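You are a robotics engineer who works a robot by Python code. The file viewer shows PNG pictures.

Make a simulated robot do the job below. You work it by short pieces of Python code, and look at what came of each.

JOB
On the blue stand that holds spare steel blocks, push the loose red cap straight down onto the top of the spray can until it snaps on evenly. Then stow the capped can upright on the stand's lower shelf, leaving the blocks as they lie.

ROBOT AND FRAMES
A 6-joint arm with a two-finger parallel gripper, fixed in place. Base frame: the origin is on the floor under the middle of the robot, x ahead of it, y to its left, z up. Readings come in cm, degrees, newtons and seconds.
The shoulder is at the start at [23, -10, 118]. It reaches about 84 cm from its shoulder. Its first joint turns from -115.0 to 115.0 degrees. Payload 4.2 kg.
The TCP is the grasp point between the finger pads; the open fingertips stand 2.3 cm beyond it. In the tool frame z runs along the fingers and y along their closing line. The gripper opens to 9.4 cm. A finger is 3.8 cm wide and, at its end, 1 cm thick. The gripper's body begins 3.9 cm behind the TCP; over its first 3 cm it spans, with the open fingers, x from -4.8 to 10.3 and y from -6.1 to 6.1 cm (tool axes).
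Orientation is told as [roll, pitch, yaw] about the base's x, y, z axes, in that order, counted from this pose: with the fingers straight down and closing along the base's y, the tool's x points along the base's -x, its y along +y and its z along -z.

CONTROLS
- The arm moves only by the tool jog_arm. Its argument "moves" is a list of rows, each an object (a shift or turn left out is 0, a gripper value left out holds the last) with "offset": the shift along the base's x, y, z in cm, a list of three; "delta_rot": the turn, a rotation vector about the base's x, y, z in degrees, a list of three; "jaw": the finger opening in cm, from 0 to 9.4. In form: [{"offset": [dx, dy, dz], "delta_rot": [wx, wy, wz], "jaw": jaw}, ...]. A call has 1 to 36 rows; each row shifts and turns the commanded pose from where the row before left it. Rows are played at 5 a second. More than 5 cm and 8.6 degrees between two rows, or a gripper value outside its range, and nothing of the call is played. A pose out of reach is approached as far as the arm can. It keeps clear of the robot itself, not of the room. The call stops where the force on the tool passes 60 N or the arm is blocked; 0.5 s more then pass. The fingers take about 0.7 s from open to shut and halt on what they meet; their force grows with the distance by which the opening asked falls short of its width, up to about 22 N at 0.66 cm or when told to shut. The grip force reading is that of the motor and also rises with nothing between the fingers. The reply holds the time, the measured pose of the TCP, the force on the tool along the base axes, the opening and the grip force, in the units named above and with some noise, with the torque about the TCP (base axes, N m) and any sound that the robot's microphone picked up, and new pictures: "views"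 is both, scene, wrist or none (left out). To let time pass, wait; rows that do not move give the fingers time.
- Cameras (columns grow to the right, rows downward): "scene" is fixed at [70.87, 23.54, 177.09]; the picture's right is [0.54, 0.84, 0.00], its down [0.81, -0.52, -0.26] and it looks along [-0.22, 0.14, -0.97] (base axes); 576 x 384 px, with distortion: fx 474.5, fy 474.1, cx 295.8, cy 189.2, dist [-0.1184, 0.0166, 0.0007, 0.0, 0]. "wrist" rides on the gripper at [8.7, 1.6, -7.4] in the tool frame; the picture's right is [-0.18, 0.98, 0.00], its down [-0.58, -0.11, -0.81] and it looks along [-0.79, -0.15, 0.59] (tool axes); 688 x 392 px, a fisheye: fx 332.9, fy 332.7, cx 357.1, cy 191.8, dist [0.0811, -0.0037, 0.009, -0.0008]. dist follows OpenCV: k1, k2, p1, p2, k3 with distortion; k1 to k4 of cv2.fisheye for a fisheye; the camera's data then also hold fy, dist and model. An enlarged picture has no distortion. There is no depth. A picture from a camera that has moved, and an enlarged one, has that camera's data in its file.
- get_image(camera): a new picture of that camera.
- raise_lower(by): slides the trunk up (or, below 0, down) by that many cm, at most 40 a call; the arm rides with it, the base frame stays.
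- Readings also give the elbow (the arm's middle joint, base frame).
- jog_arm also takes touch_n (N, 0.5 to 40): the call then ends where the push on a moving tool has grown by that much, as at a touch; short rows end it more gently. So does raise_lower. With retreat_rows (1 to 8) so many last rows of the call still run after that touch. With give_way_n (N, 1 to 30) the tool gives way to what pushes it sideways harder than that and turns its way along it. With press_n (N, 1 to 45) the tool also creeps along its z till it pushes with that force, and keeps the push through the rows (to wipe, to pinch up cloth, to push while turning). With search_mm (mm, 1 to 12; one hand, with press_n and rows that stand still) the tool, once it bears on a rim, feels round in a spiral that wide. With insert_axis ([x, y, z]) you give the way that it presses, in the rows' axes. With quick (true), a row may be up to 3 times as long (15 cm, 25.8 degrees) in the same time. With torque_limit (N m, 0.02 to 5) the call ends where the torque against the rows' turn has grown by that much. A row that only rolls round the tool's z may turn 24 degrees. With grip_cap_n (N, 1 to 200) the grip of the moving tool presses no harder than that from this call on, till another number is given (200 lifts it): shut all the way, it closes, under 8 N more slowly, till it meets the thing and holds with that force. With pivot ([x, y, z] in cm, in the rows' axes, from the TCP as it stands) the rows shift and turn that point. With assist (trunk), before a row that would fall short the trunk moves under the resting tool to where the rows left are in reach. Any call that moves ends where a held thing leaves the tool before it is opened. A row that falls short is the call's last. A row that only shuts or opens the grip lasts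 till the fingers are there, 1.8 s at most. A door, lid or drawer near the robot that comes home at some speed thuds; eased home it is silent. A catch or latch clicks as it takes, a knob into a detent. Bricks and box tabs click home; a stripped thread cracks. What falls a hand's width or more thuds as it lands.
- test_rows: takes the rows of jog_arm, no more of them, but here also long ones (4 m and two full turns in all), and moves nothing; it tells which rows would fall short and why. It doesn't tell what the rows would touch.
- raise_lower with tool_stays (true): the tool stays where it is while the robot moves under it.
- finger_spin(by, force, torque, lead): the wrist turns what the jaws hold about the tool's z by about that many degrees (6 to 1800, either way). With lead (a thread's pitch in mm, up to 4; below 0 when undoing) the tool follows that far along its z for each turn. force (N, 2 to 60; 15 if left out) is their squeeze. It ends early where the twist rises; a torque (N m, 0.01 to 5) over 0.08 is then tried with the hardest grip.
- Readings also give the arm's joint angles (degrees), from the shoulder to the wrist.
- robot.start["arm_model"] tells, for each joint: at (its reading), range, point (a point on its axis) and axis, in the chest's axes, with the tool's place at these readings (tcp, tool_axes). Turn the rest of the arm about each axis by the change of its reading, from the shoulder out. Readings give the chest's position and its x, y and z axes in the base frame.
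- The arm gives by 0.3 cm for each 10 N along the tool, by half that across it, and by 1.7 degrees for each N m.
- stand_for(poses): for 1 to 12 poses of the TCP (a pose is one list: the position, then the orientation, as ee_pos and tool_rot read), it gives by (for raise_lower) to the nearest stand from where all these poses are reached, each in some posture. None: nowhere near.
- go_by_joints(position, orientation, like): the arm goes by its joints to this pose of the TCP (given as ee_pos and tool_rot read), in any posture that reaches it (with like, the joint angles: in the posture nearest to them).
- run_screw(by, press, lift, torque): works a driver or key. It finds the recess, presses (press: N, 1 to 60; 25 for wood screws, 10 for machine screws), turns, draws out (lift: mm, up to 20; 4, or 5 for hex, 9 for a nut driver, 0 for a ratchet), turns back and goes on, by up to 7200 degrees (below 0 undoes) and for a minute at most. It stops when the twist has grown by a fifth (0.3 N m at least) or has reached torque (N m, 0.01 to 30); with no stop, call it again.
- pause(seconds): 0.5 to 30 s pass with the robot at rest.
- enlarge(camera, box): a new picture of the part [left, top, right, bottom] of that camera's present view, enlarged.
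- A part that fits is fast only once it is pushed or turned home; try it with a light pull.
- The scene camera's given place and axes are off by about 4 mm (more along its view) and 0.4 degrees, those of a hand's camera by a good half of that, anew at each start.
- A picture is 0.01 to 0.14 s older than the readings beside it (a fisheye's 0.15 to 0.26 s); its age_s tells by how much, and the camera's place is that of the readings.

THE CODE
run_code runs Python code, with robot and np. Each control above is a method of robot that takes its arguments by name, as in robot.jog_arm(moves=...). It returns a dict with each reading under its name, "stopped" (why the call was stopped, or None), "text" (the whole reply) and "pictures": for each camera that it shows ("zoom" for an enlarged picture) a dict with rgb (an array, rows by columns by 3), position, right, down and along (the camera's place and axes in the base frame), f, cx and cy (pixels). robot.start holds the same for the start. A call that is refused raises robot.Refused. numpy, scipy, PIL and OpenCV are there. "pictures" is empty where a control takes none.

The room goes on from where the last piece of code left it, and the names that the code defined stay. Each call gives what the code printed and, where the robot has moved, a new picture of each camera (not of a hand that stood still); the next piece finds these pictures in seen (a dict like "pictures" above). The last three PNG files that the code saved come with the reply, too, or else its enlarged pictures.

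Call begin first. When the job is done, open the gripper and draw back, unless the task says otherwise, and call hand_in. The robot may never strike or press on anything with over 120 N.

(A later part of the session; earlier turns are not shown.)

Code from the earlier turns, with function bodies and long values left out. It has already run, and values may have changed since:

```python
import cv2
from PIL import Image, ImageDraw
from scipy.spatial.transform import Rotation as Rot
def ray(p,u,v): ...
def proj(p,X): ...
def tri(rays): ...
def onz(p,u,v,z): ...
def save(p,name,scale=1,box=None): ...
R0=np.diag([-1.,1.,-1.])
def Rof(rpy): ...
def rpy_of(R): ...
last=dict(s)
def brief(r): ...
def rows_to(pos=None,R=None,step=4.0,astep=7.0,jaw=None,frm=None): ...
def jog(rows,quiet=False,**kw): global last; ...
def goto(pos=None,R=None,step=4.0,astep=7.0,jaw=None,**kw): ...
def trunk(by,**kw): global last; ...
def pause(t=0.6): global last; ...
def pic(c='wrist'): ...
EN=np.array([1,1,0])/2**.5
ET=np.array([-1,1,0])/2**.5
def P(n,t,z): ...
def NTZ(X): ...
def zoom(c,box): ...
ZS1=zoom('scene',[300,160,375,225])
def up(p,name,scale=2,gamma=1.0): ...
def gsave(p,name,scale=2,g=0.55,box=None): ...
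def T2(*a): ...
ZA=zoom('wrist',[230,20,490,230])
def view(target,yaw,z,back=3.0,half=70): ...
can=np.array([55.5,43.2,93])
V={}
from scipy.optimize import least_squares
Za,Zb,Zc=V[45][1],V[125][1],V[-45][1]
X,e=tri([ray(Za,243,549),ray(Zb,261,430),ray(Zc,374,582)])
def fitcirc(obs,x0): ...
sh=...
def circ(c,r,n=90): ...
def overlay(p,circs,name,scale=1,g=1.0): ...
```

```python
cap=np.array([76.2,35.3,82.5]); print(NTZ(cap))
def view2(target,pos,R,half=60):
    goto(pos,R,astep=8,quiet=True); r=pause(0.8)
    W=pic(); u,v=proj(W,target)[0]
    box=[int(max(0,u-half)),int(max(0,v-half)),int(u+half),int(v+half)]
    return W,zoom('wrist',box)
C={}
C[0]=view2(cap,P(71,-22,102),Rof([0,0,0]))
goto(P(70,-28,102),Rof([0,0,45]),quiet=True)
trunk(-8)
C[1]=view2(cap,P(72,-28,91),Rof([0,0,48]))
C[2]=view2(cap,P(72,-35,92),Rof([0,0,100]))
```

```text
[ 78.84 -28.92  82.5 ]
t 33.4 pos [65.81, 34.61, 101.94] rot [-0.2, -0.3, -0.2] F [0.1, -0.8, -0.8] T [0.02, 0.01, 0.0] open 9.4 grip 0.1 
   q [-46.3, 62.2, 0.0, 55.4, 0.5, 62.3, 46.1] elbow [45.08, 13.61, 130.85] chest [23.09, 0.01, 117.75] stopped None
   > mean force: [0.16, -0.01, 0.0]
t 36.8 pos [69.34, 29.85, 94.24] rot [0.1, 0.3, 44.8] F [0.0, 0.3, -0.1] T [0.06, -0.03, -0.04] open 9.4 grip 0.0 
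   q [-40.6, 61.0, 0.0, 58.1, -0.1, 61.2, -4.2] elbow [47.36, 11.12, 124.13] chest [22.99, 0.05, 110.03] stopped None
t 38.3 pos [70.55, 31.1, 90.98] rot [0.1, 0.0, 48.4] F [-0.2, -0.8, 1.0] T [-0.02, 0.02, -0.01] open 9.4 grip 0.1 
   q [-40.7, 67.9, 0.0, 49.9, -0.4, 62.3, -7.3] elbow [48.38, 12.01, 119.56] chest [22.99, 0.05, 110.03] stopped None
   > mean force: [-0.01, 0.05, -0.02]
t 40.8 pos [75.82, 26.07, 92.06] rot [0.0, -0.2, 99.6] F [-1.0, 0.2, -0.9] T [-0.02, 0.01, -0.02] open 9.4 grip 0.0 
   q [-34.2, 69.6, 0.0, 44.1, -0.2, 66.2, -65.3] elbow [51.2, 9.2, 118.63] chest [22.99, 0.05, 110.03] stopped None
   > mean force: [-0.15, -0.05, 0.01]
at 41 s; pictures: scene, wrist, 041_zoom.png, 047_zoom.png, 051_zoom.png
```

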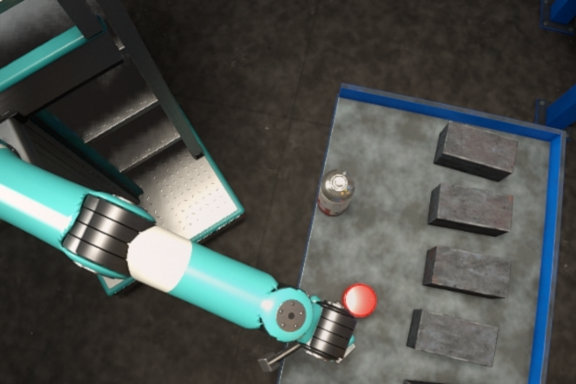

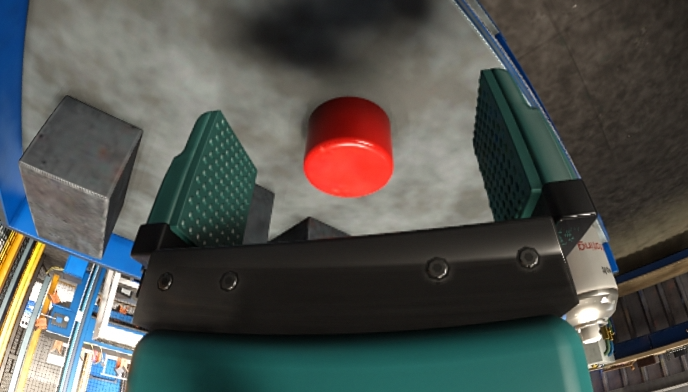

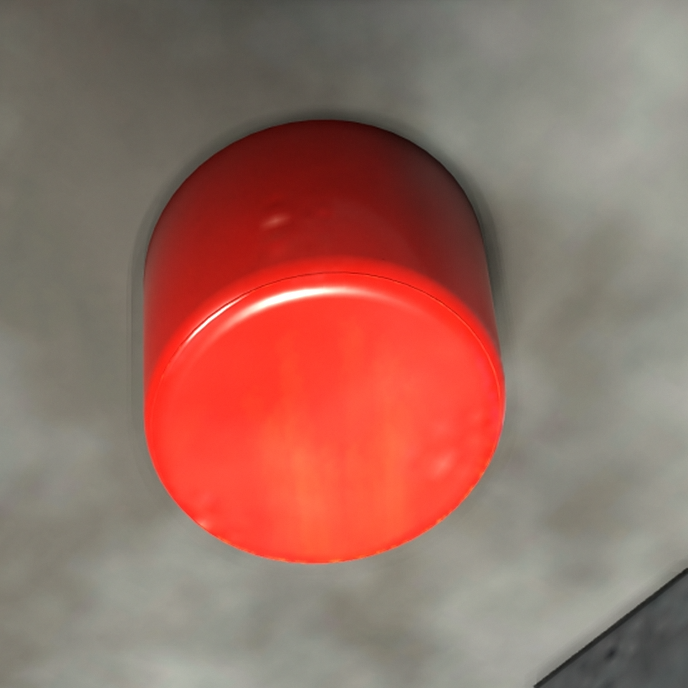

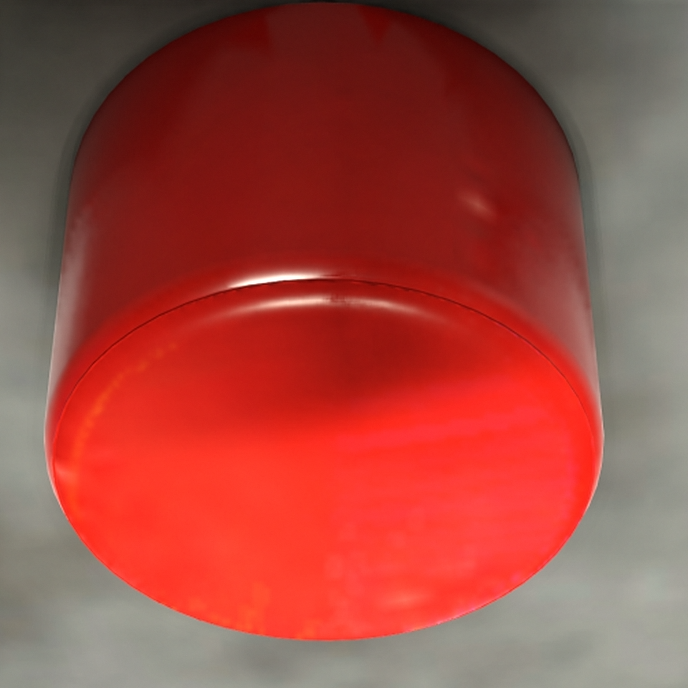

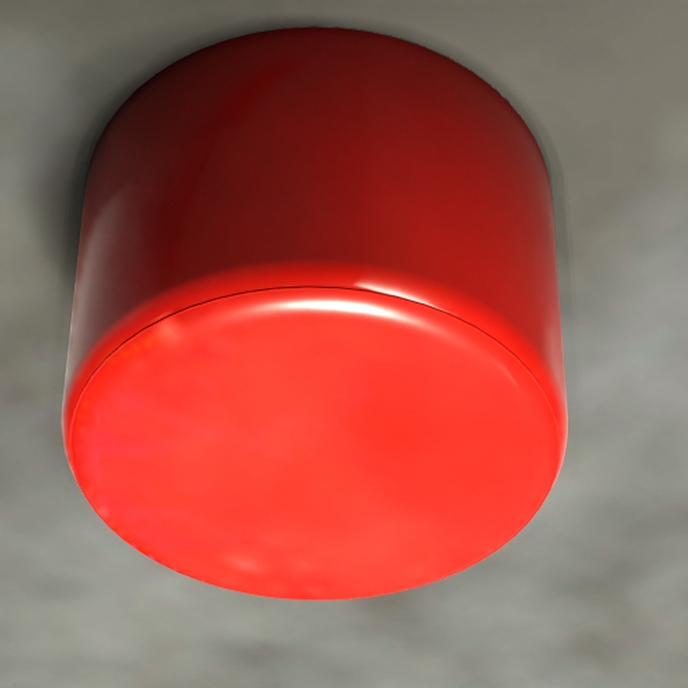

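```python
def corr(p,c):
    q=dict(p); M=np.stack([p['right'],p['down'],p['along']],1)
    M2=M@Rot.from_rotvec(c[:3],degrees=True).as_matrix()
    q['right'],q['down'],q['along']=M2[:,0],M2[:,1],M2[:,2]
    q['position']=np.array(p['position'])+M@c[3:6]; return q
def redmask(p):
    a=np.array(p['rgb']).astype(float); return (a[...,0]>1.45*a[...,1]+5)&(a[...,0]>1.45*a[...,2]+5)
def arcs(p,frac=0.8,n=11):
    m=redmask(p).astype(np.uint8)
    nl,lab,st,_=cv2.connectedComponentsWithStats(m); m=lab==(1+np.argmax(st[1:,4]))
    xs=np.where(m.any(0))[0]; c=(xs[0]+xs[-1])/2; h=(xs[-1]-xs[0])/2
    top=[];bot=[]
    for x in np.linspace(c-frac*h,c+frac*h,n).astype(int):
        ys=np.where(m[:,x])[0]; top.append((x,ys[0]-0.5)); bot.append((x,ys[-1]+0.5))
    return top,bot
capb=[];capt=[]
for k in range(3):
    t,b=arcs(C[k][1]); capb.append((C[k][1],t)); capt.append((C[k][1],b))
capt+= [(C[0][1],[(330,272),(250,292),(420,291),(185,342),(480,340)]),(C[1][1],[(330,279),(200,297),(450,300),(100,353),(550,360)]),(C[2][1],[(310,286),(200,305),(430,303),(110,355),(520,358)])]
noz=[(Za,243,549),(Zb,261,430),(Zc,374,582)]
def ringres(obs,c,cx,cy,z,r):
    out=[]
    for p,pts in obs:
        pc=corr(p,c)
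        for u,v in pts:
            q=onz(pc,u,v,z); out.append((np.hypot(q[0]-cx,q[1]-cy)-r)/0.06)
    return out
def ptres(obs,c,X,sg=0.04):
    out=[]
    for p,u,v in obs:
        o,d=ray(corr(p,c),u,v); out+=list(np.cross(X-o,d)/sg)
    return out
def res(x):
    c=x[:6]; out=list(c[:3]/0.25)+list(c[3:]/0.25)
    out+=ringres(sh,c,x[6],x[7],x[8],x[9])
    out+=ptres(noz,c,np.array([x[6],x[7],x[10]]))
    out+=ringres(capb,c,x[11],x[12],x[13],x[14])
    out+=ringres(capt,c,x[11],x[12],x[15],x[16])
    return out
f=least_squares(res,[0]*6+[56.7,42.5,92.3,3.2,95.8,76.5,35.3,79,3.2,84,3.1])
x=f.x; print('cam',x[:6],'\ncan',x[6:11],'\ncap',x[11:],np.std(f.fun))
print(np.sqrt(np.diag(np.linalg.inv(f.jac.T@f.jac))))
print(np.round(f.fun,1))
CAM=x[:6].copy()
```

```text
cam [-0.52  0.68  0.4  -0.07  0.04  0.03] 
can [56.68 42.57 92.74  3.15 96.1 ] 
cap [76.37 35.33 80.21  3.22 84.63  3.1 ] 0.7020401175593278
[0.12 0.14 0.2  0.05 0.21 0.17 0.02 0.02 0.29 0.04 0.27 0.02 0.03 0.28
 0.04 0.26 0.02]
[-2.1  2.7  1.6 -0.3  0.1  0.1 -1.  -1.2 -1.4 -2.  -0.7 -0.3  0.6  0.6
  0.5  0.1  0.3  1.   1.2  1.4  0.3  1.3  1.1  0.9 -0.6 -1.4 -0.7  1.9
 -0.3  1.3 -1.4 -1.4 -0.6 -0.7  0.2 -0.6  0.5  0.4  0.5  0.5  0.2  0.4
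  0.4  0.  -0.   0.  -0.8 -0.7 -0.7 -0.6 -0.5 -0.4 -0.1 -0.2  0.  -0.
  0.2  0.6  0.1  0.2  0.1  0.1 -0.   0.  -0.1  0.  -0.1 -0.   0.1  0.4
  0.3 -0.   0.1 -0.3 -0.1 -0.1  0.  -0.4 -0.5 -0.5 -0.6 -0.4 -0.3  0.
  0.4  0.3  0.6  0.7  0.9  0.6  0.4 -0.1 -0.1 -0.2 -0.3  0.2 -0.  -0.2
  0.2 -0.2 -0.5 -0.5  0.2  0.2 -0.6 -0.1 -0.7 -0.2  0.  -0.2 -0.  -0.2
  0.6  0.4  0.6  0.6 -0.5]
at 41 s; pictures: none, as the robot has not moved
```

```python
CAN=x[6:8].copy(); CAP=x[11:13].copy()
def Rt(yaw,tilt,roll=0):
    return Rot.from_euler('z',yaw,degrees=True).as_matrix()@Rot.from_euler('y',-tilt,degrees=True).as_matrix()@R0@Rot.from_euler('z',roll,degrees=True).as_matrix()
Rg=Rt(41,20); print(Rg[:,2],rpy_of(Rg))
goto(P(72,-29,96),Rof([0,0,41]),quiet=True)
trunk(-4)
rows=rows_to([CAP[0]-1.5,CAP[1]-1.3,90],Rg)
print(robot.test_rows(moves=rows+[{'offset':[1.5,1.3,-6.5]}])['text'])
jog(rows); pause(0.5)
```

```text
[ 0.26  0.22 -0.94] [  0. -20.  41.]
t 44.3 pos [71.44, 30.26, 91.96] rot [-0.1, 0.0, 41.3] F [0.2, -0.7, -0.7] T [0.01, -0.01, -0.01] open 9.4 grip 0.2 
   q [-39.9, 64.2, 0.0, 48.3, 0.3, 67.7, -1.6] elbow [48.17, 11.15, 118.19] chest [22.99, 0.1, 106.13] stopped None
every row is in reach
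t 45.4 pos [75.02, 34.01, 89.98] rot [0.1, -20.0, 40.8] F [-0.5, -0.1, -0.1] T [-0.02, 0.01, -0.04] open 9.4 grip 0.0 
   q [-40.2, 64.2, 0.0, 53.9, -0.5, 41.9, -0.3] elbow [48.53, 11.51, 118.04] chest [22.99, 0.11, 106.13] stopped None
   > joints allow a turn about the tool's z of: [170.0, -170.0]
t 45.9 pos [75.01, 34.0, 89.96] rot [0.1, -20.0, 40.8] F [0.3, -0.1, 0.4] T [-0.02, 0.02, 0.01] open 9.4 grip 0.0 
   q [-40.2, 64.2, 0.0, 54.0, -0.5, 41.8, -0.3] elbow [48.25, 11.23, 117.85] chest [22.99, 0.1, 106.13] stopped None
   > mean force: [-0.31, -0.18, 0.41]
at 46 s; pictures: scene, wrist
```

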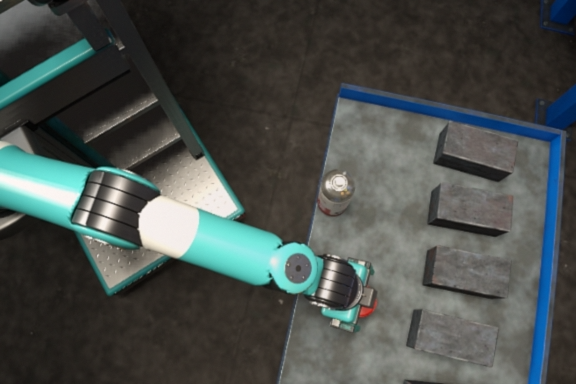

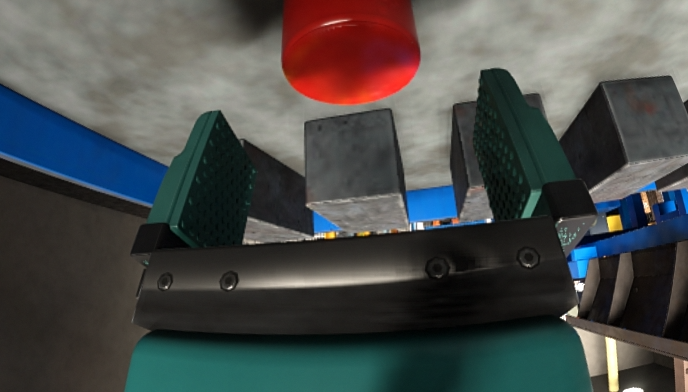

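```python
goto([CAP[0]-0.2,CAP[1]-0.17,83.6],Rg,step=1.5,touch_n=5); pause(0.5)
W=pic(); overlay(corr(W,CAM),[((*CAP,80.21),3.22),((*CAP,84.63),3.1)],'o.png',2)
```

```text
t 48.9 pos [76.05, 35.39, 83.59] rot [0.1, -20.0, 40.8] F [0.1, 0.2, -0.1] T [0.0, 0.01, 0.0] open 9.4 grip 0.1 
   q [-40.4, 74.9, 0.0, 43.4, -0.4, 41.8, -0.2] elbow [49.29, 12.4, 111.8] chest [22.99, 0.1, 106.13] stopped None
   > joints allow a turn about the tool's z of: [170.0, -170.0]
t 49.4 pos [76.05, 35.38, 83.6] rot [0.1, -20.0, 40.8] F [0.2, -0.1, 0.1] T [0.01, 0.0, -0.03] open 9.4 grip 0.1 
   q [-40.4, 74.9, 0.0, 43.4, -0.4, 41.7, -0.2] elbow [49.29, 12.4, 111.8] chest [22.99, 0.1, 106.13] stopped None
   > mean force: [-0.05, -0.24, 0.45]
at 49 s; pictures: scene, wrist, o.png
```

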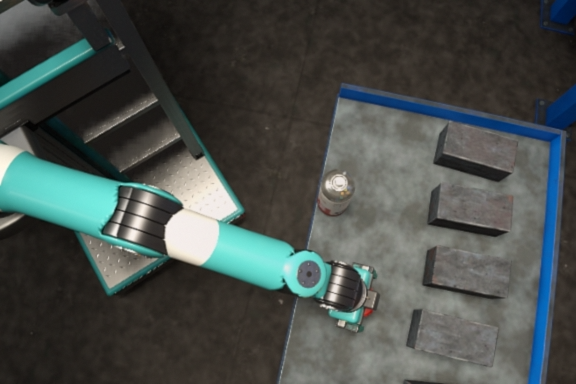

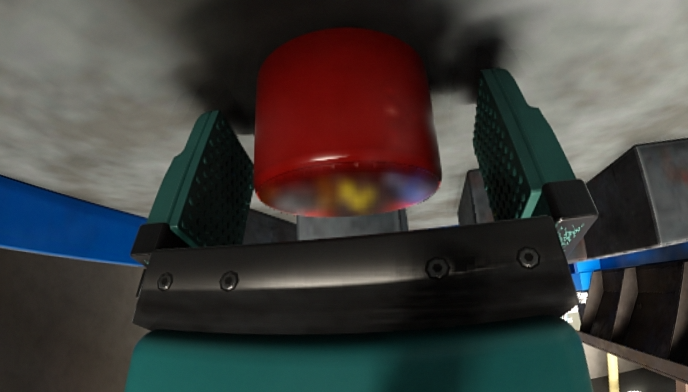

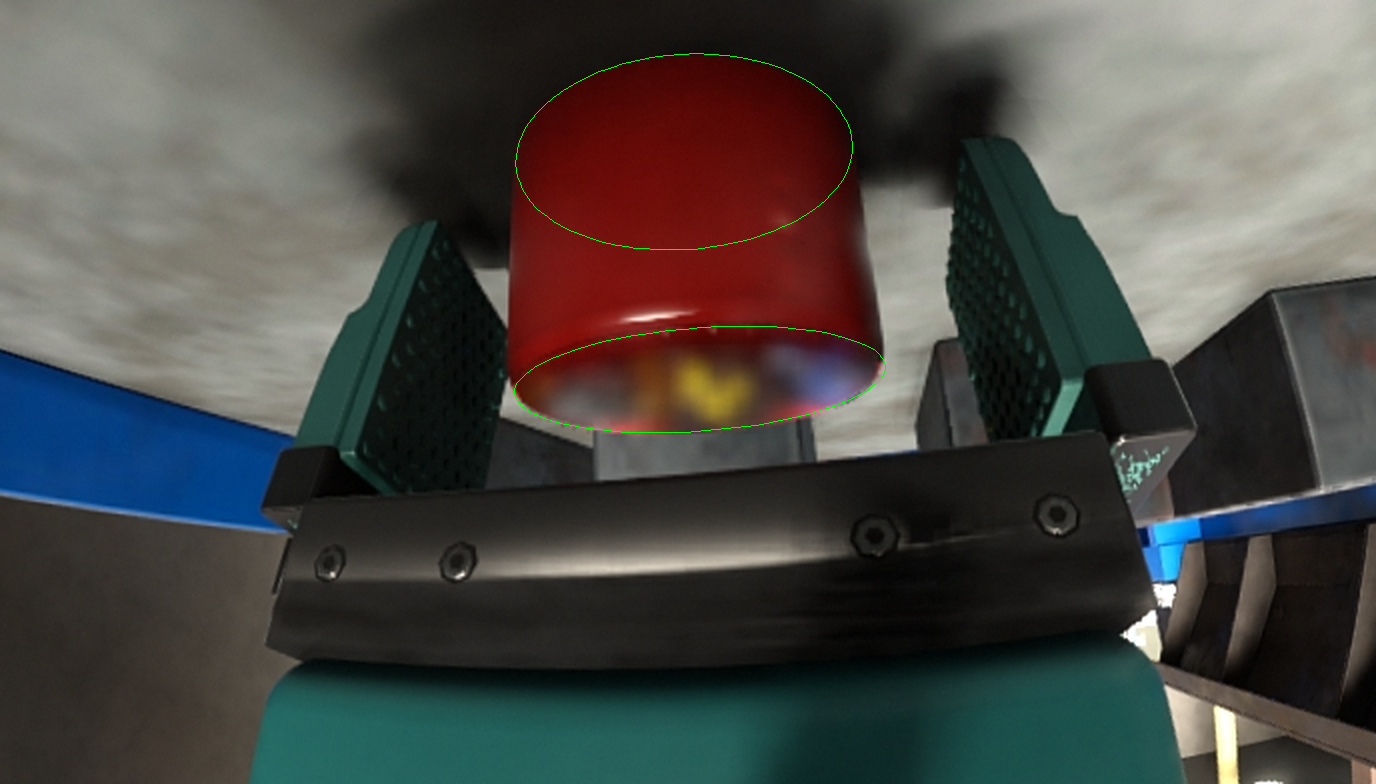

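```python
W5=W
jog([{'jaw':0}],grip_cap_n=12); pause(0.6)
g0=dict(last); W6=pic()
jog([{'offset':[0,0,0.8]},{'offset':[0,0,0.8]}]); pause(0.5)
W7=pic()
d=np.array(last['ee_pos'])-np.array(g0['ee_pos'])
overlay(corr(W7,CAM),[(np.array((*CAP,80.21))+d,3.22),(np.array((*CAP,84.63))+d,3.1)],'o.png',2)
```

```text
t 51.4 pos [76.07, 35.39, 83.54] rot [0.1, -20.0, 40.8] F [-1.0, 0.2, 0.1] T [0.0, 0.01, 0.0] open 6.53 grip 11.0 
   q [-40.4, 75.0, 0.0, 43.2, -0.4, 41.8, -0.2] elbow [49.42, 12.3, 111.46] chest [22.99, 0.1, 106.13] stopped None
   > mean force: [-0.14, 0.02, 0.23]
   > joints allow a turn about the tool's z of: [170.0, -170.0]
t 52.0 pos [76.07, 35.39, 83.54] rot [0.1, -20.0, 40.8] F [-0.3, 0.3, 0.4] T [-0.02, 0.0, 0.02] open 6.53 grip 11.2 
   q [-40.4, 75.0, 0.0, 43.2, -0.4, 41.8, -0.2] elbow [49.42, 12.3, 111.46] chest [22.99, 0.1, 106.13] stopped None
   > mean force: [-0.39, 0.16, -0.15]
t 52.8 pos [76.01, 35.46, 85.09] rot [0.1, -20.0, 40.8] F [-0.3, -0.4, 0.0] T [0.02, -0.01, -0.01] open 6.53 grip 10.8 
   q [-40.4, 73.0, 0.0, 44.5, -0.4, 42.5, -0.2] elbow [49.49, 12.44, 112.89] chest [22.99, 0.1, 106.13] stopped None
   > joints allow a turn about the tool's z of: [170.0, -170.0]
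t 53.3 pos [76.15, 35.39, 85.2] rot [0.1, -20.0, 40.8] F [-0.4, -0.6, 0.5] T [0.01, 0.02, -0.01] open 6.53 grip 10.6 
   q [-40.4, 72.9, 0.0, 44.5, -0.4, 42.6, -0.2] elbow [49.5, 12.43, 112.88] chest [22.98, 0.1, 106.13] stopped None
   > mean force: [-0.08, -0.03, -0.39]
at 53 s; pictures: scene, wrist, o.png
```

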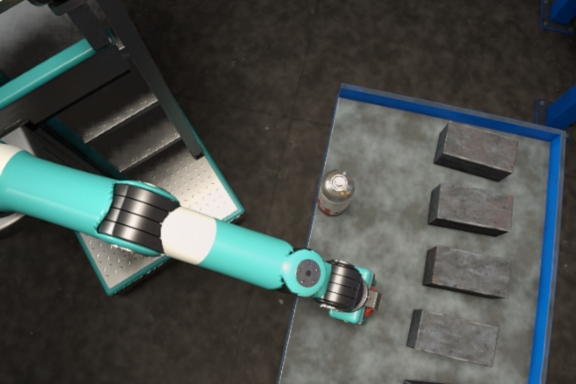

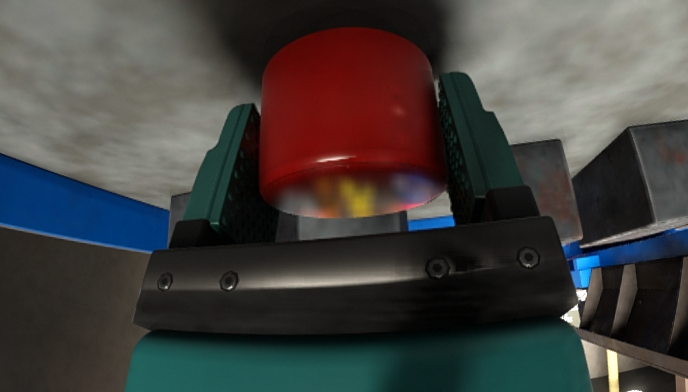

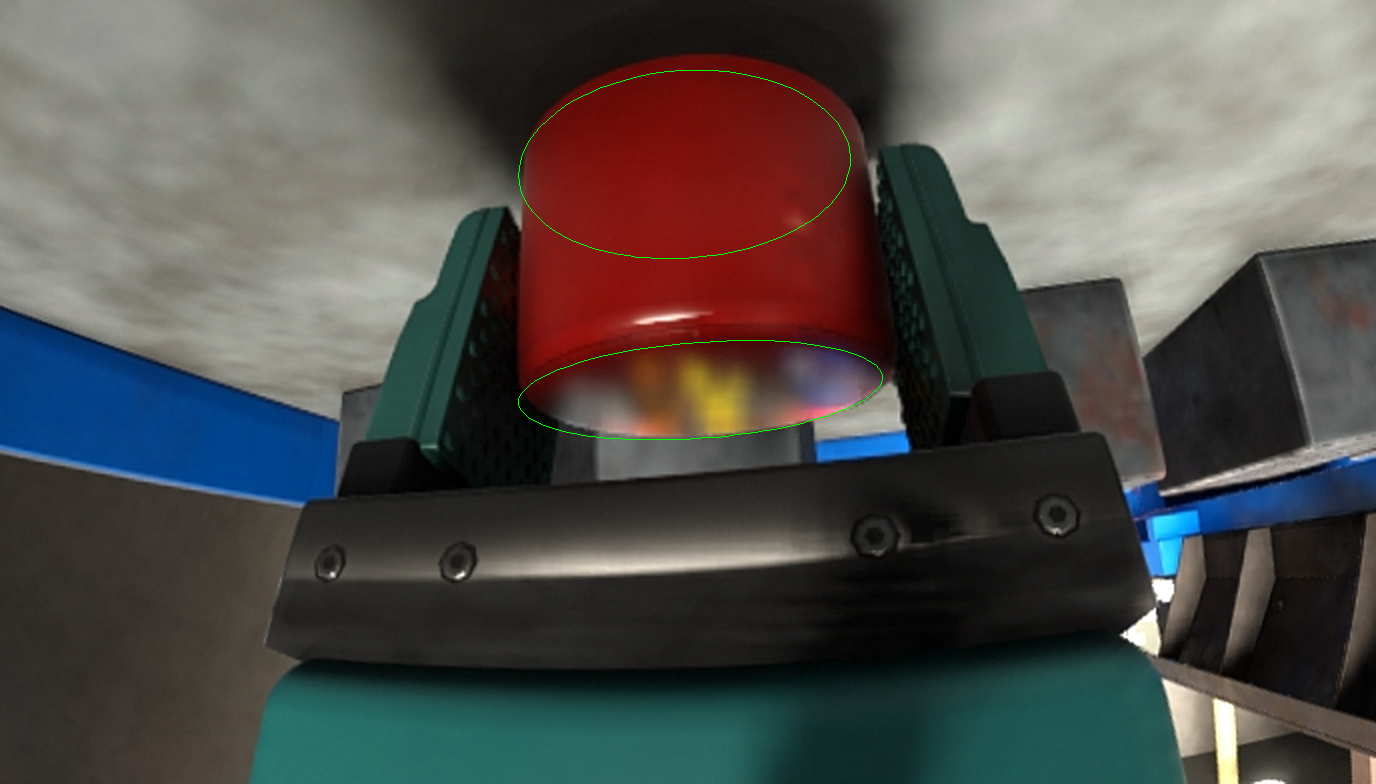

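```python
goto(P(72,-27,85.2),step=2)
jog([{'offset':[0,0,-0.3]}]*8,touch_n=2.5); pause(0.6)
```

```text
t 54.5 pos [69.97, 31.53, 85.17] rot [0.1, -20.0, 40.8] F [-0.3, 0.6, -0.5] T [-0.02, 0.01, 0.01] open 6.53 grip 11.1 
   q [-41.7, 59.3, 0.0, 74.8, 0.1, 25.9, 0.7] elbow [46.6, 11.27, 120.61] chest [22.99, 0.1, 106.13] stopped None
   > joints allow a turn about the tool's z of: [170.0, -170.0]
t 56.4 pos [69.91, 31.73, 83.56] rot [0.1, -20.0, 40.8] F [0.2, -0.4, 1.5] T [-0.02, 0.02, 0.0] open 6.53 grip 11.3 
   q [-41.8, 61.2, 0.0, 74.3, 0.2, 24.5, 0.7] elbow [47.24, 11.78, 119.53] chest [22.98, 0.1, 106.12] stopped stopped in row 7: the force on the tool changed by as much as was asked; the commanded pose now lies on the row's line, as far along as the tool got
   > joints allow a turn about the tool's z of: [170.0, -170.0]
   > stopped in row 7: the force on the tool changed by as much as was asked; the commanded pose now lies on the row's line, as far along as the tool got
t 57.0 pos [69.91, 31.73, 83.56] rot [0.1, -20.0, 40.8] F [-0.2, 0.2, 0.9] T [-0.02, -0.01, -0.02] open 6.53 grip 11.0 
   q [-41.8, 61.2, 0.0, 74.3, 0.2, 24.5, 0.7] elbow [47.24, 11.78, 119.53] chest [22.99, 0.1, 106.13] stopped None
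   > mean force: [-0.04, -0.01, 0.43]
at 57 s; pictures: scene, wrist
```

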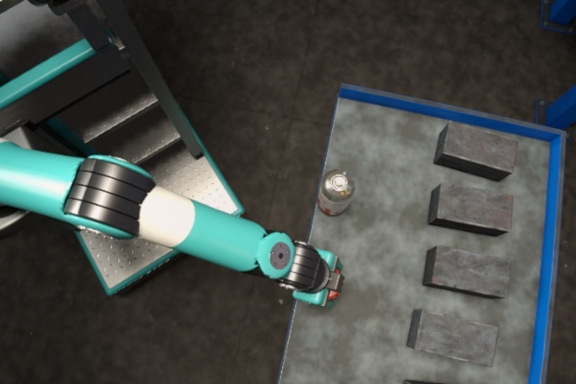

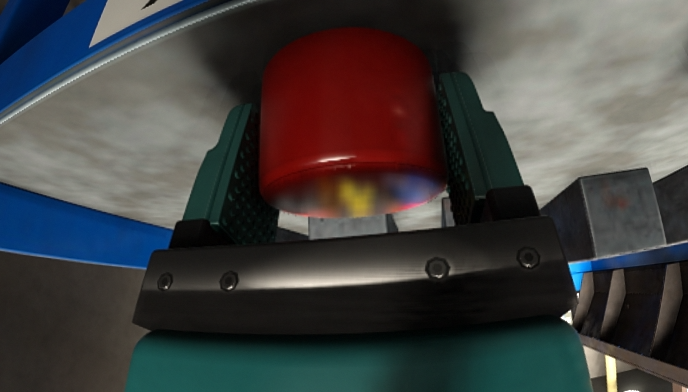

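```python
jog([{'jaw':9.4},{},{}],quiet=True)
CAP2=np.array(last['ee_pos'][:2])+np.array([0.13,0.11])
jog([{'offset':[0,0,2]},{'offset':[0,0,2]}],quiet=True)
goto([*CAP2,88],Rof([0,0,45]),quiet=True)
goto([*CAP2,88],Rof([0,0,135]),quiet=True)
def settle(pos,R,n=2):
    for i in range(n):
        e=np.array(pos)-np.array(last['ee_pos']); w=Rot.from_matrix(R@Rof(last['tool_rot']).T).as_rotvec(degrees=True)
        if np.linalg.norm(e)<0.07 and np.linalg.norm(w)<0.25: break
        jog([{'offset':e.tolist(),'delta_rot':w.tolist()},{},{}],quiet=True)
    brief(last)
goto([*CAP2,83.2],Rof([0,0,135]),step=1.2,touch_n=5); pause(0.5)
W8=pic(); overlay(corr(W8,CAM),[((*CAP2,80.21),3.22),((*CAP2,84.63),3.1)],'o.png',2)
```

```text
t 65.4 pos [70.05, 31.84, 83.21] rot [0.0, 0.2, 134.9] F [-0.1, -0.4, -0.1] T [-0.02, -0.04, 0.01] open 9.39 grip 0.1 
   q [-41.7, 72.0, 0.0, 48.3, 0.1, 59.8, -93.3] elbow [48.83, 12.79, 113.52] chest [22.99, 0.1, 106.13] stopped None
   > joints allow a turn about the tool's z of: [260.0, -80.0]
t 65.9 pos [70.06, 31.84, 83.24] rot [0.0, 0.2, 134.9] F [0.4, 0.7, -0.2] T [0.02, 0.01, -0.02] open 9.39 grip 0.1 
   q [-41.7, 72.0, 0.0, 48.3, 0.1, 59.8, -93.3] elbow [48.83, 12.79, 113.52] chest [22.99, 0.1, 106.13] stopped None
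   > mean force: [-0.29, 0.47, 0.12]
at 66 s; pictures: scene, wrist, o.png
```

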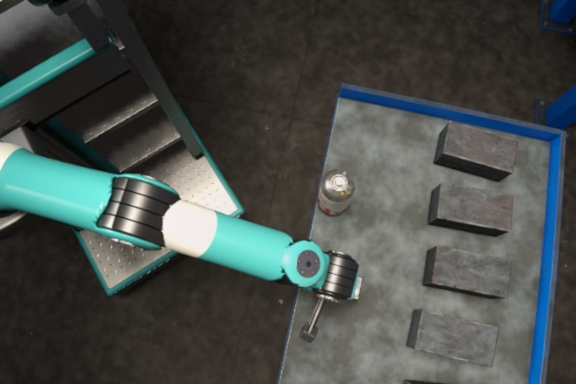

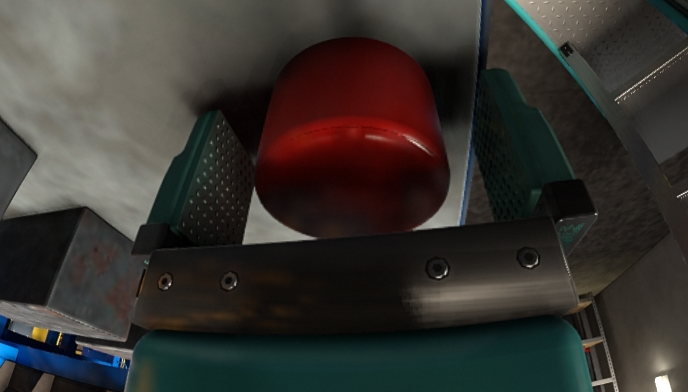

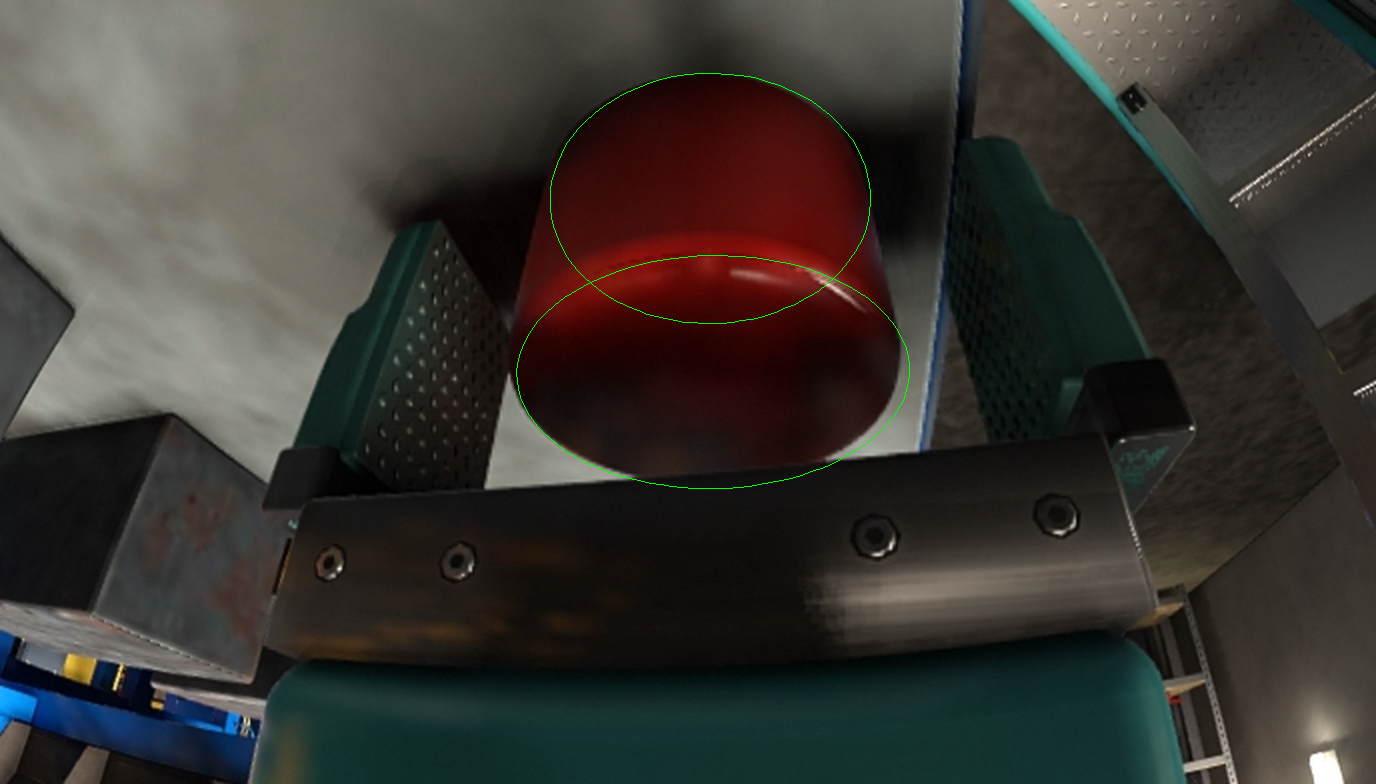

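```python
jog([{'jaw':0}],grip_cap_n=10,quiet=True); pause(0.6); gA=dict(last); W9=pic()
jog([{'jaw':9.4},{},{}],quiet=True)
jog([{'delta_rot':[0,0,-7.5]}]*12,quiet=True)
settle([gA['ee_pos'][0],gA['ee_pos'][1],83.1],Rof([0,0,45]))
jog([{'jaw':0}],grip_cap_n=10,quiet=True)
jog([{'jaw':0},{},{}],grip_cap_n=200,quiet=True); pause(0.6); gB=dict(last); W10=pic()
Z10=zoom('wrist',[230,10,480,260])
```

```text
t 68.4 pos [70.07, 31.8, 83.22] rot [-0.3, -0.1, 134.5] F [0.5, -0.1, 1.4] T [0.0, -0.01, -0.01] open 6.6 grip 8.4 
   q [-41.6, 71.6, 0.0, 49.2, -0.1, 58.9, -92.8] elbow [48.96, 12.86, 113.84] chest [22.99, 0.1, 106.13] stopped None
   > mean force: [-0.14, 0.2, 0.16]
t 73.6 pos [70.12, 32.05, 83.18] rot [0.1, -0.3, 44.8] F [0.7, -0.3, 0.3] T [0.0, 0.0, 0.02] open 9.36 grip 0.1 
   q [-41.5, 72.3, 0.0, 47.7, -0.3, 59.7, -3.0] elbow [48.62, 12.95, 113.45] chest [22.99, 0.1, 106.13] stopped None
   > mean force: [0.39, -0.07, 0.48]
   > joints allow a turn about the tool's z of: [170.0, -170.0]
t 77.0 pos [70.2, 31.92, 83.18] rot [0.1, -0.3, 44.8] F [-0.4, -0.4, -0.4] T [0.03, 0.0, 0.02] open 6.53 grip 21.0 
   q [-41.6, 72.2, 0.0, 48.1, -0.3, 59.4, -3.0] elbow [48.53, 12.84, 113.64] chest [22.99, 0.1, 106.13] stopped None
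   > mean force: [-0.04, -0.3, 0.04]
at 77 s; pictures: scene, wrist, 093_zoom.png
```

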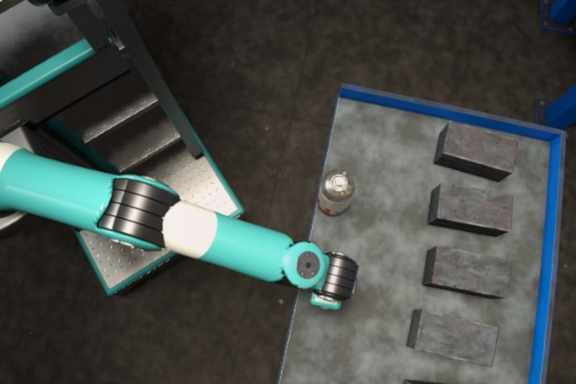

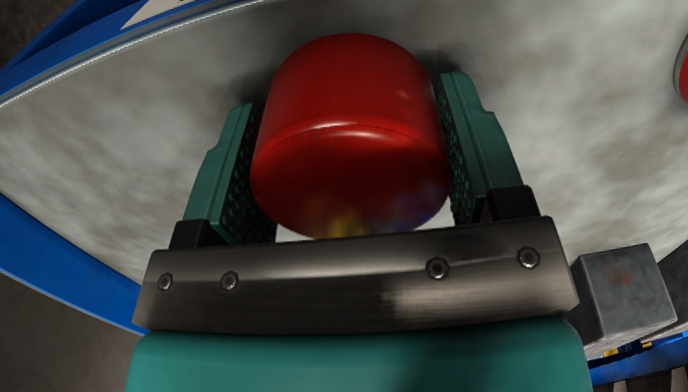

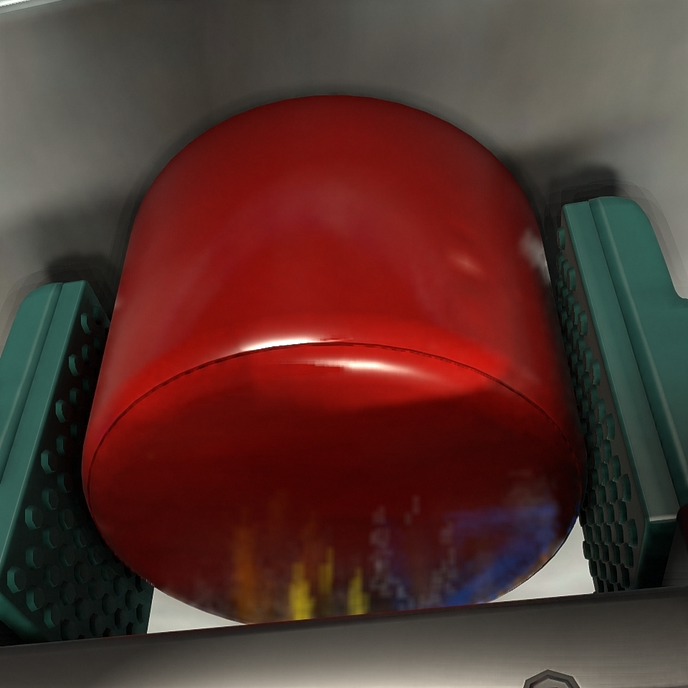

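```python
t,b=arcs(Z10,0.75); capb2=[(Z10,t)]
capt2=[(Z10,[(330,342),(230,356),(430,356),(150,392),(520,400),(100,447),(565,450),(120,558),(180,602),(540,563),(500,594)])]
nA=NTZ(gA['ee_pos'])[0]; tB=NTZ(gB['ee_pos'])[1]
def res2(x):
    out=res(x); c=x[:6]
    out+=ringres(capb2,c,x[17],x[18],x[13],x[14])
    out+=ringres(capt2,c,x[17],x[18],x[15],x[16])
    q=NTZ([x[17],x[18],0]); out+=[(q[0]-nA)/0.05,(q[1]-tB)/0.04,(x[14]-3.3)/0.03]
    return out
f2=least_squares(res2,list(x)+[70.1,31.8]); x2=f2.x
print('cam',x2[:6],'\ncan',x2[6:11],'\ncap',x2[11:],np.std(f2.fun)); print(np.round(f2.fun[-25:],1))
print(NTZ([x2[17],x2[18],0]),nA,tB,NTZ(gB['ee_pos']))
CAM=x2[:6].copy(); CAN=x2[6:8].copy()
RB=Rof(gB['tool_rot']); cb_tool=RB.T@(np.array([x2[17],x2[18],x2[13]])-np.array(gB['ee_pos'])); print('cap bottom centre in tool',cb_tool)
jog([{'offset':[0,0,2]}]+[{'offset':[0,0,4]}]*2,quiet=True)
trunk(10)
goto([*(CAN-3*EN[:2]-6*ET[:2]),103],Rof([0.1,-0.3,44.8]),quiet=True); pause(0.6)
```

```text
cam [-0.27  0.56  0.55 -0.01  0.02  0.09] 
can [56.67 42.57 92.64  3.17 95.99] 
cap [76.37 35.38 80.08  3.28 84.45  3.1  70.05 31.63] 0.8124633636890183
[-0.1  0.1  0.3  0.3  0.3  0.2  0.3  0.2  0.2  0.1  0.3  0.6  0.6 -0.2
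  0.4 -1.4 -0.  -1.6 -0.6 -0.  -1.6 -0.8 -2.7 -2.5 -0.6]
[ 71.9  -27.17   0.  ] 72.0329677994736 -27.068047583821034 [ 72.21 -27.07  83.18]
cap bottom centre in tool [ 0.33 -0.11  3.09]
t 79.4 pos [70.4, 31.88, 103.16] rot [0.1, -0.3, 44.8] F [-0.6, 0.7, 0.4] T [0.01, 0.01, -0.01] open 6.53 grip 21.0 
   q [-41.4, 63.3, 0.0, 47.4, -0.4, 69.0, -3.0] elbow [47.74, 12.0, 128.29] chest [23.0, 0.1, 116.1] stopped None
t 81.2 pos [58.69, 36.19, 103.28] rot [0.1, -0.2, 44.8] F [-0.8, 0.0, 0.5] T [-0.02, -0.01, 0.0] open 6.53 grip 21.6 
   q [-52.3, 52.6, 0.0, 69.0, -0.2, 58.2, 7.6] elbow [41.51, 13.64, 134.26] chest [22.94, 0.19, 115.83] stopped None
   > mean force: [0.3, 0.02, -0.37]
at 81 s; pictures: scene, wrist
```

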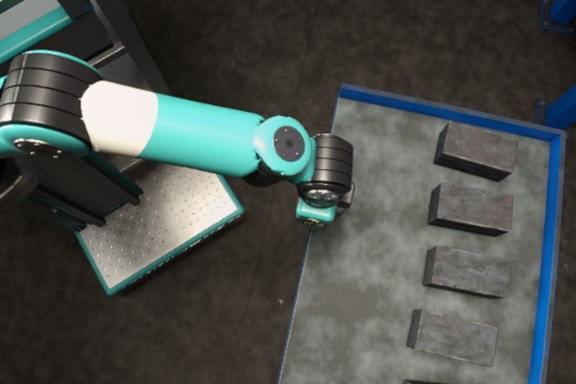

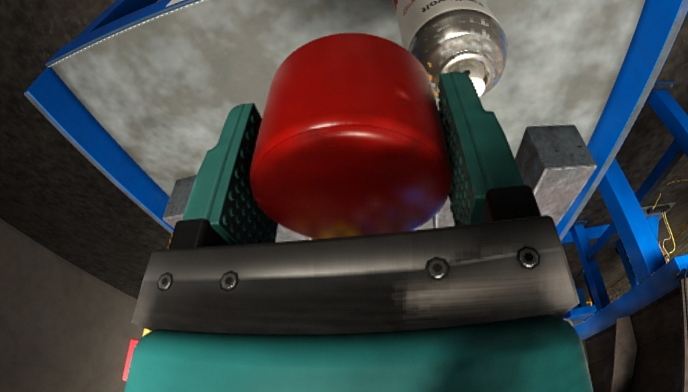

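```python
RC=Rof([0.1,-0.2,44.8]); cb=np.array([0.26,-0.04,3.1])
def capbot(r=None):
    r=r or last; return np.array(r['ee_pos'])+Rof(r['tool_rot'])@cb
def tcp_for(zb): return np.array([*CAN,zb])-RC@cb
goto(tcp_for(99.5),RC,step=2,quiet=True)
goto(tcp_for(97.0),RC,step=1,quiet=True); pause(0.6)
print(capbot(),CAN)
W=pic(); overlay(corr(W,CAM),[((*CAN,92.64),3.17),((*CAN,80.08),3.17),(capbot(),3.28)],'o.png',2)
```

```text
t 84.0 pos [56.71, 42.68, 100.16] rot [0.1, -0.2, 44.8] F [0.1, 0.3, 0.0] T [-0.01, 0.01, -0.01] open 6.53 grip 21.5 
   q [-57.3, 63.9, 0.0, 51.8, -0.1, 64.1, 12.7] elbow [40.79, 17.89, 127.76] chest [22.94, 0.19, 115.83] stopped None
   > mean force: [-0.04, 0.11, -0.13]
[56.56 42.48 97.06] [56.67 42.57]
at 84 s; pictures: scene, wrist, o.png
```

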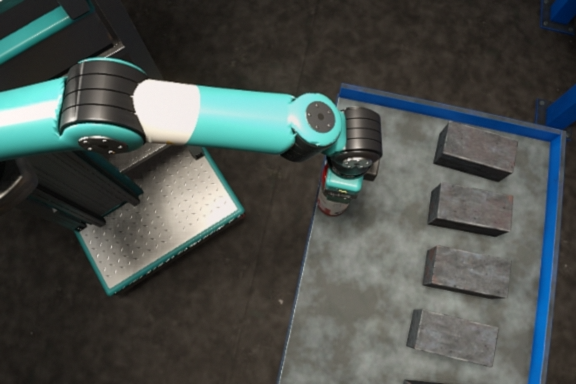

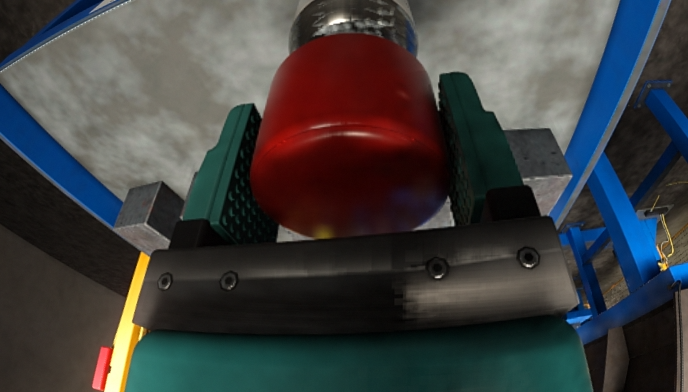

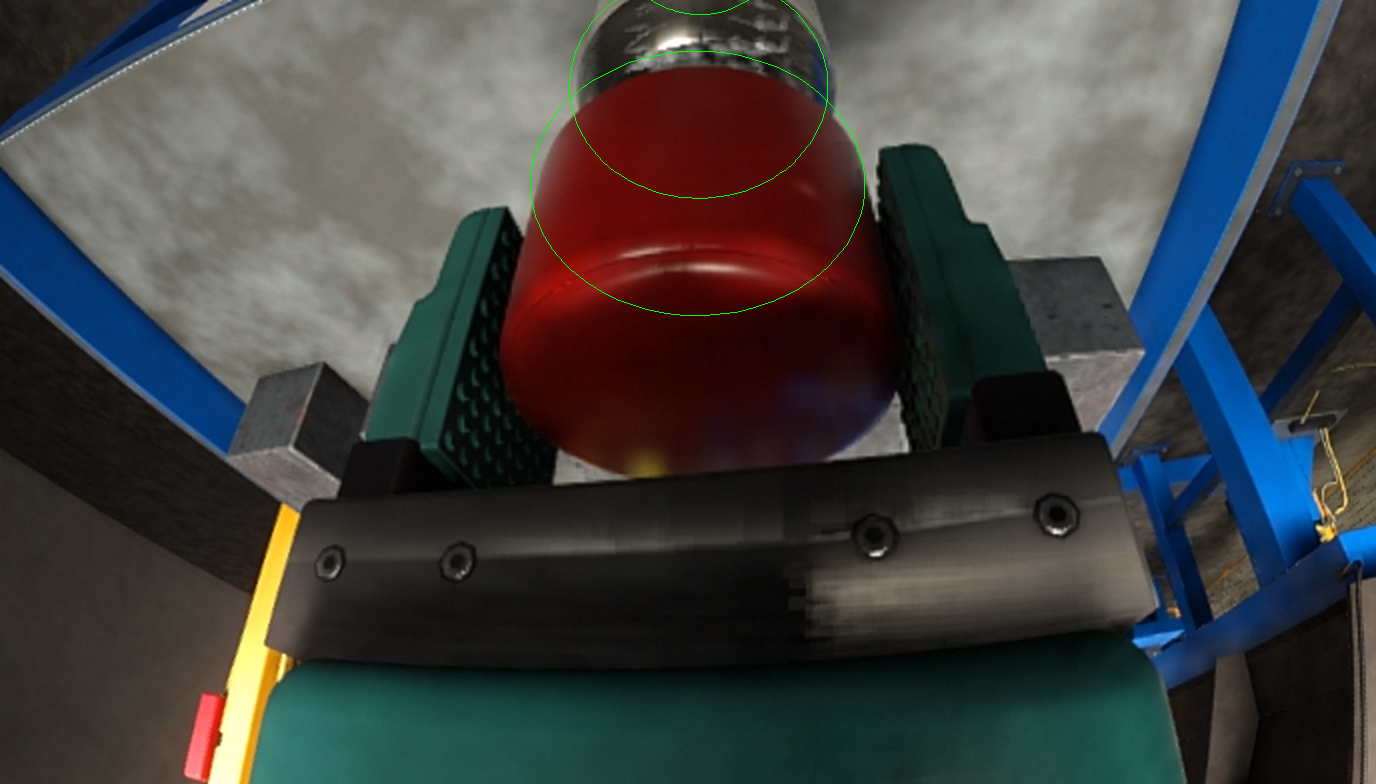

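```python
def camtool(p,r):
    R=Rof(r['tool_rot']); return R.T@(np.array(p['position'])-np.array(r['ee_pos'])), R.T@np.array(p['along'])
print('W',W['position'],camtool(W,last))
print('W10',camtool(W10,gB),'Z10',camtool(Z10,gB))
print('W9',camtool(W9,gA))
for i in range(6):
    r=robot.get_image(camera='wrist'); p=r['pictures']['wrist']
    print(p['position'],np.round(p['along'],4).tolist(),r.get('ee_pos'),r.get('tool_rot'),r.get('time_s'))
    r=robot.pause(seconds=0.5); print('    ',r['ee_pos'],r['tool_rot'],r['joint angles'],r['chest position'])
```

```text
W [ 49.49  37.86 107.47] (array([ 8.49,  1.68, -7.34]), array([-0.79, -0.15,  0.59]))
W10 (array([ 8.84,  1.57, -7.29]), array([-0.79, -0.15,  0.59])) Z10 (array([ 8.84,  1.57, -7.29]), array([-0.79, -0.15,  0.59]))
W9 (array([ 8.71,  1.56, -7.29]), array([-0.79, -0.15,  0.59]))
[ 49.49  37.86 107.47] [0.6674, 0.4557, -0.589] None None None
     [56.71, 42.68, 100.16] [0.1, -0.2, 44.8] [-57.3, 63.9, 0.0, 51.8, -0.1, 64.1, 12.7] [22.94, 0.19, 115.83]
[ 49.49  37.86 107.47] [0.6674, 0.4557, -0.589] None None None
     [56.71, 42.68, 100.16] [0.1, -0.2, 44.8] [-57.3, 63.9, 0.0, 51.8, -0.2, 64.1, 12.7] [22.94, 0.19, 115.83]
[ 49.49  37.86 107.47] [0.6674, 0.4557, -0.589] None None None
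     [56.71, 42.68, 100.16] [0.1, -0.3, 44.8] [-57.3, 63.9, 0.0, 51.8, -0.1, 64.1, 12.7] [22.94, 0.19, 115.83]
[ 49.49  37.86 107.47] [0.6674, 0.4557, -0.589] None None None
     [56.71, 42.68, 100.16] [0.1, -0.2, 44.8] [-57.3, 63.9, 0.0, 51.8, -0.1, 64.1, 12.7] [22.94, 0.19, 115.83]
[ 49.49  37.86 107.47] [0.6674, 0.4557, -0.589] None None None
     [56.71, 42.68, 100.16] [0.1, -0.2, 44.8] [-57.3, 63.9, 0.0, 51.8, -0.2, 64.1, 12.7] [22.94, 0.19, 115.83]
[ 49.49  37.86 107.47] [0.6674, 0.4557, -0.589] None None None
     [56.71, 42.68, 100.16] [0.1, -0.2, 44.8] [-57.3, 63.9, 0.0, 51.8, -0.1, 64.1, 12.7] [22.94, 0.19, 115.83]
at 87 s; pictures: scene, wrist
```

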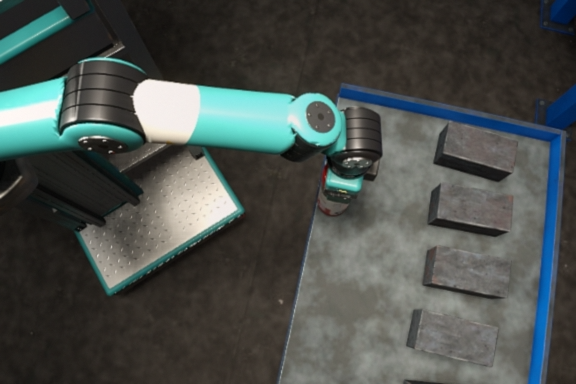

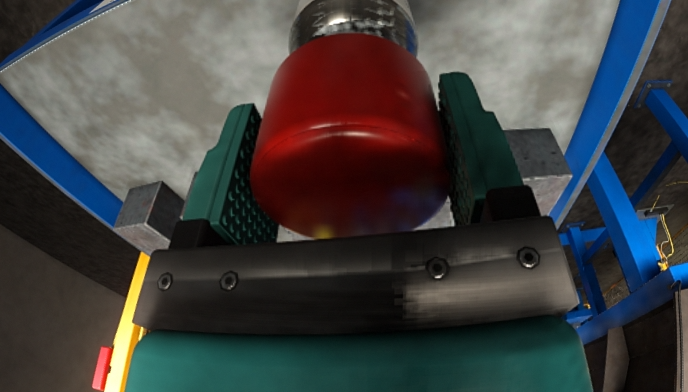

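```python
def M_of(p): return np.stack([p['right'],p['down'],p['along']],1)
cap_cam=M_of(Z10).T@(np.array([x2[17],x2[18],x2[13]])-Z10['position'])
def capnow(p): return np.array(p['position'])+M_of(p)@cap_cam
print(capnow(W),CAN)
e=CAN-capnow(W)[:2]
jog([{'offset':[e[0],e[1],-0.5]},{'offset':[0,0,-0.8]},{'offset':[0,0,-0.8]},{'offset':[0,0,-0.7]}],touch_n=2); pause(0.6)
W=pic(); print(capnow(W),capbot(),CAN)
Z=zoom('wrist',[260,0,450,120])
overlay(corr(Z,CAM),[((*CAN,92.64),3.17),(capnow(W),3.28)],'o.png',1.5,0.7)
```

```text
[56.72 42.71 97.11] [56.67 42.57]
t 88.5 pos [56.81, 42.59, 97.26] rot [0.1, -0.3, 44.8] F [0.0, -0.3, 0.1] T [0.01, 0.04, -0.02] open 6.53 grip 21.6 
   q [-57.2, 66.1, 0.0, 52.6, -0.1, 60.9, 12.6] elbow [41.06, 18.05, 126.92] chest [22.94, 0.19, 115.83] stopped None
   > joints allow a turn about the tool's z of: [160.0, -180.0]
t 89.2 pos [56.81, 42.59, 97.3] rot [0.1, -0.3, 44.8] F [-0.4, 1.0, 0.3] T [0.0, -0.03, -0.03] open 6.53 grip 21.0 
   q [-57.2, 66.1, 0.0, 52.6, -0.1, 61.0, 12.6] elbow [41.06, 18.05, 126.92] chest [22.94, 0.19, 115.83] stopped None
   > mean force: [-0.04, 0.19, -0.29]
[56.75 42.39 94.24] [56.66 42.39 94.2 ] [56.67 42.57]
at 89 s; pictures: scene, wrist, o.png
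```

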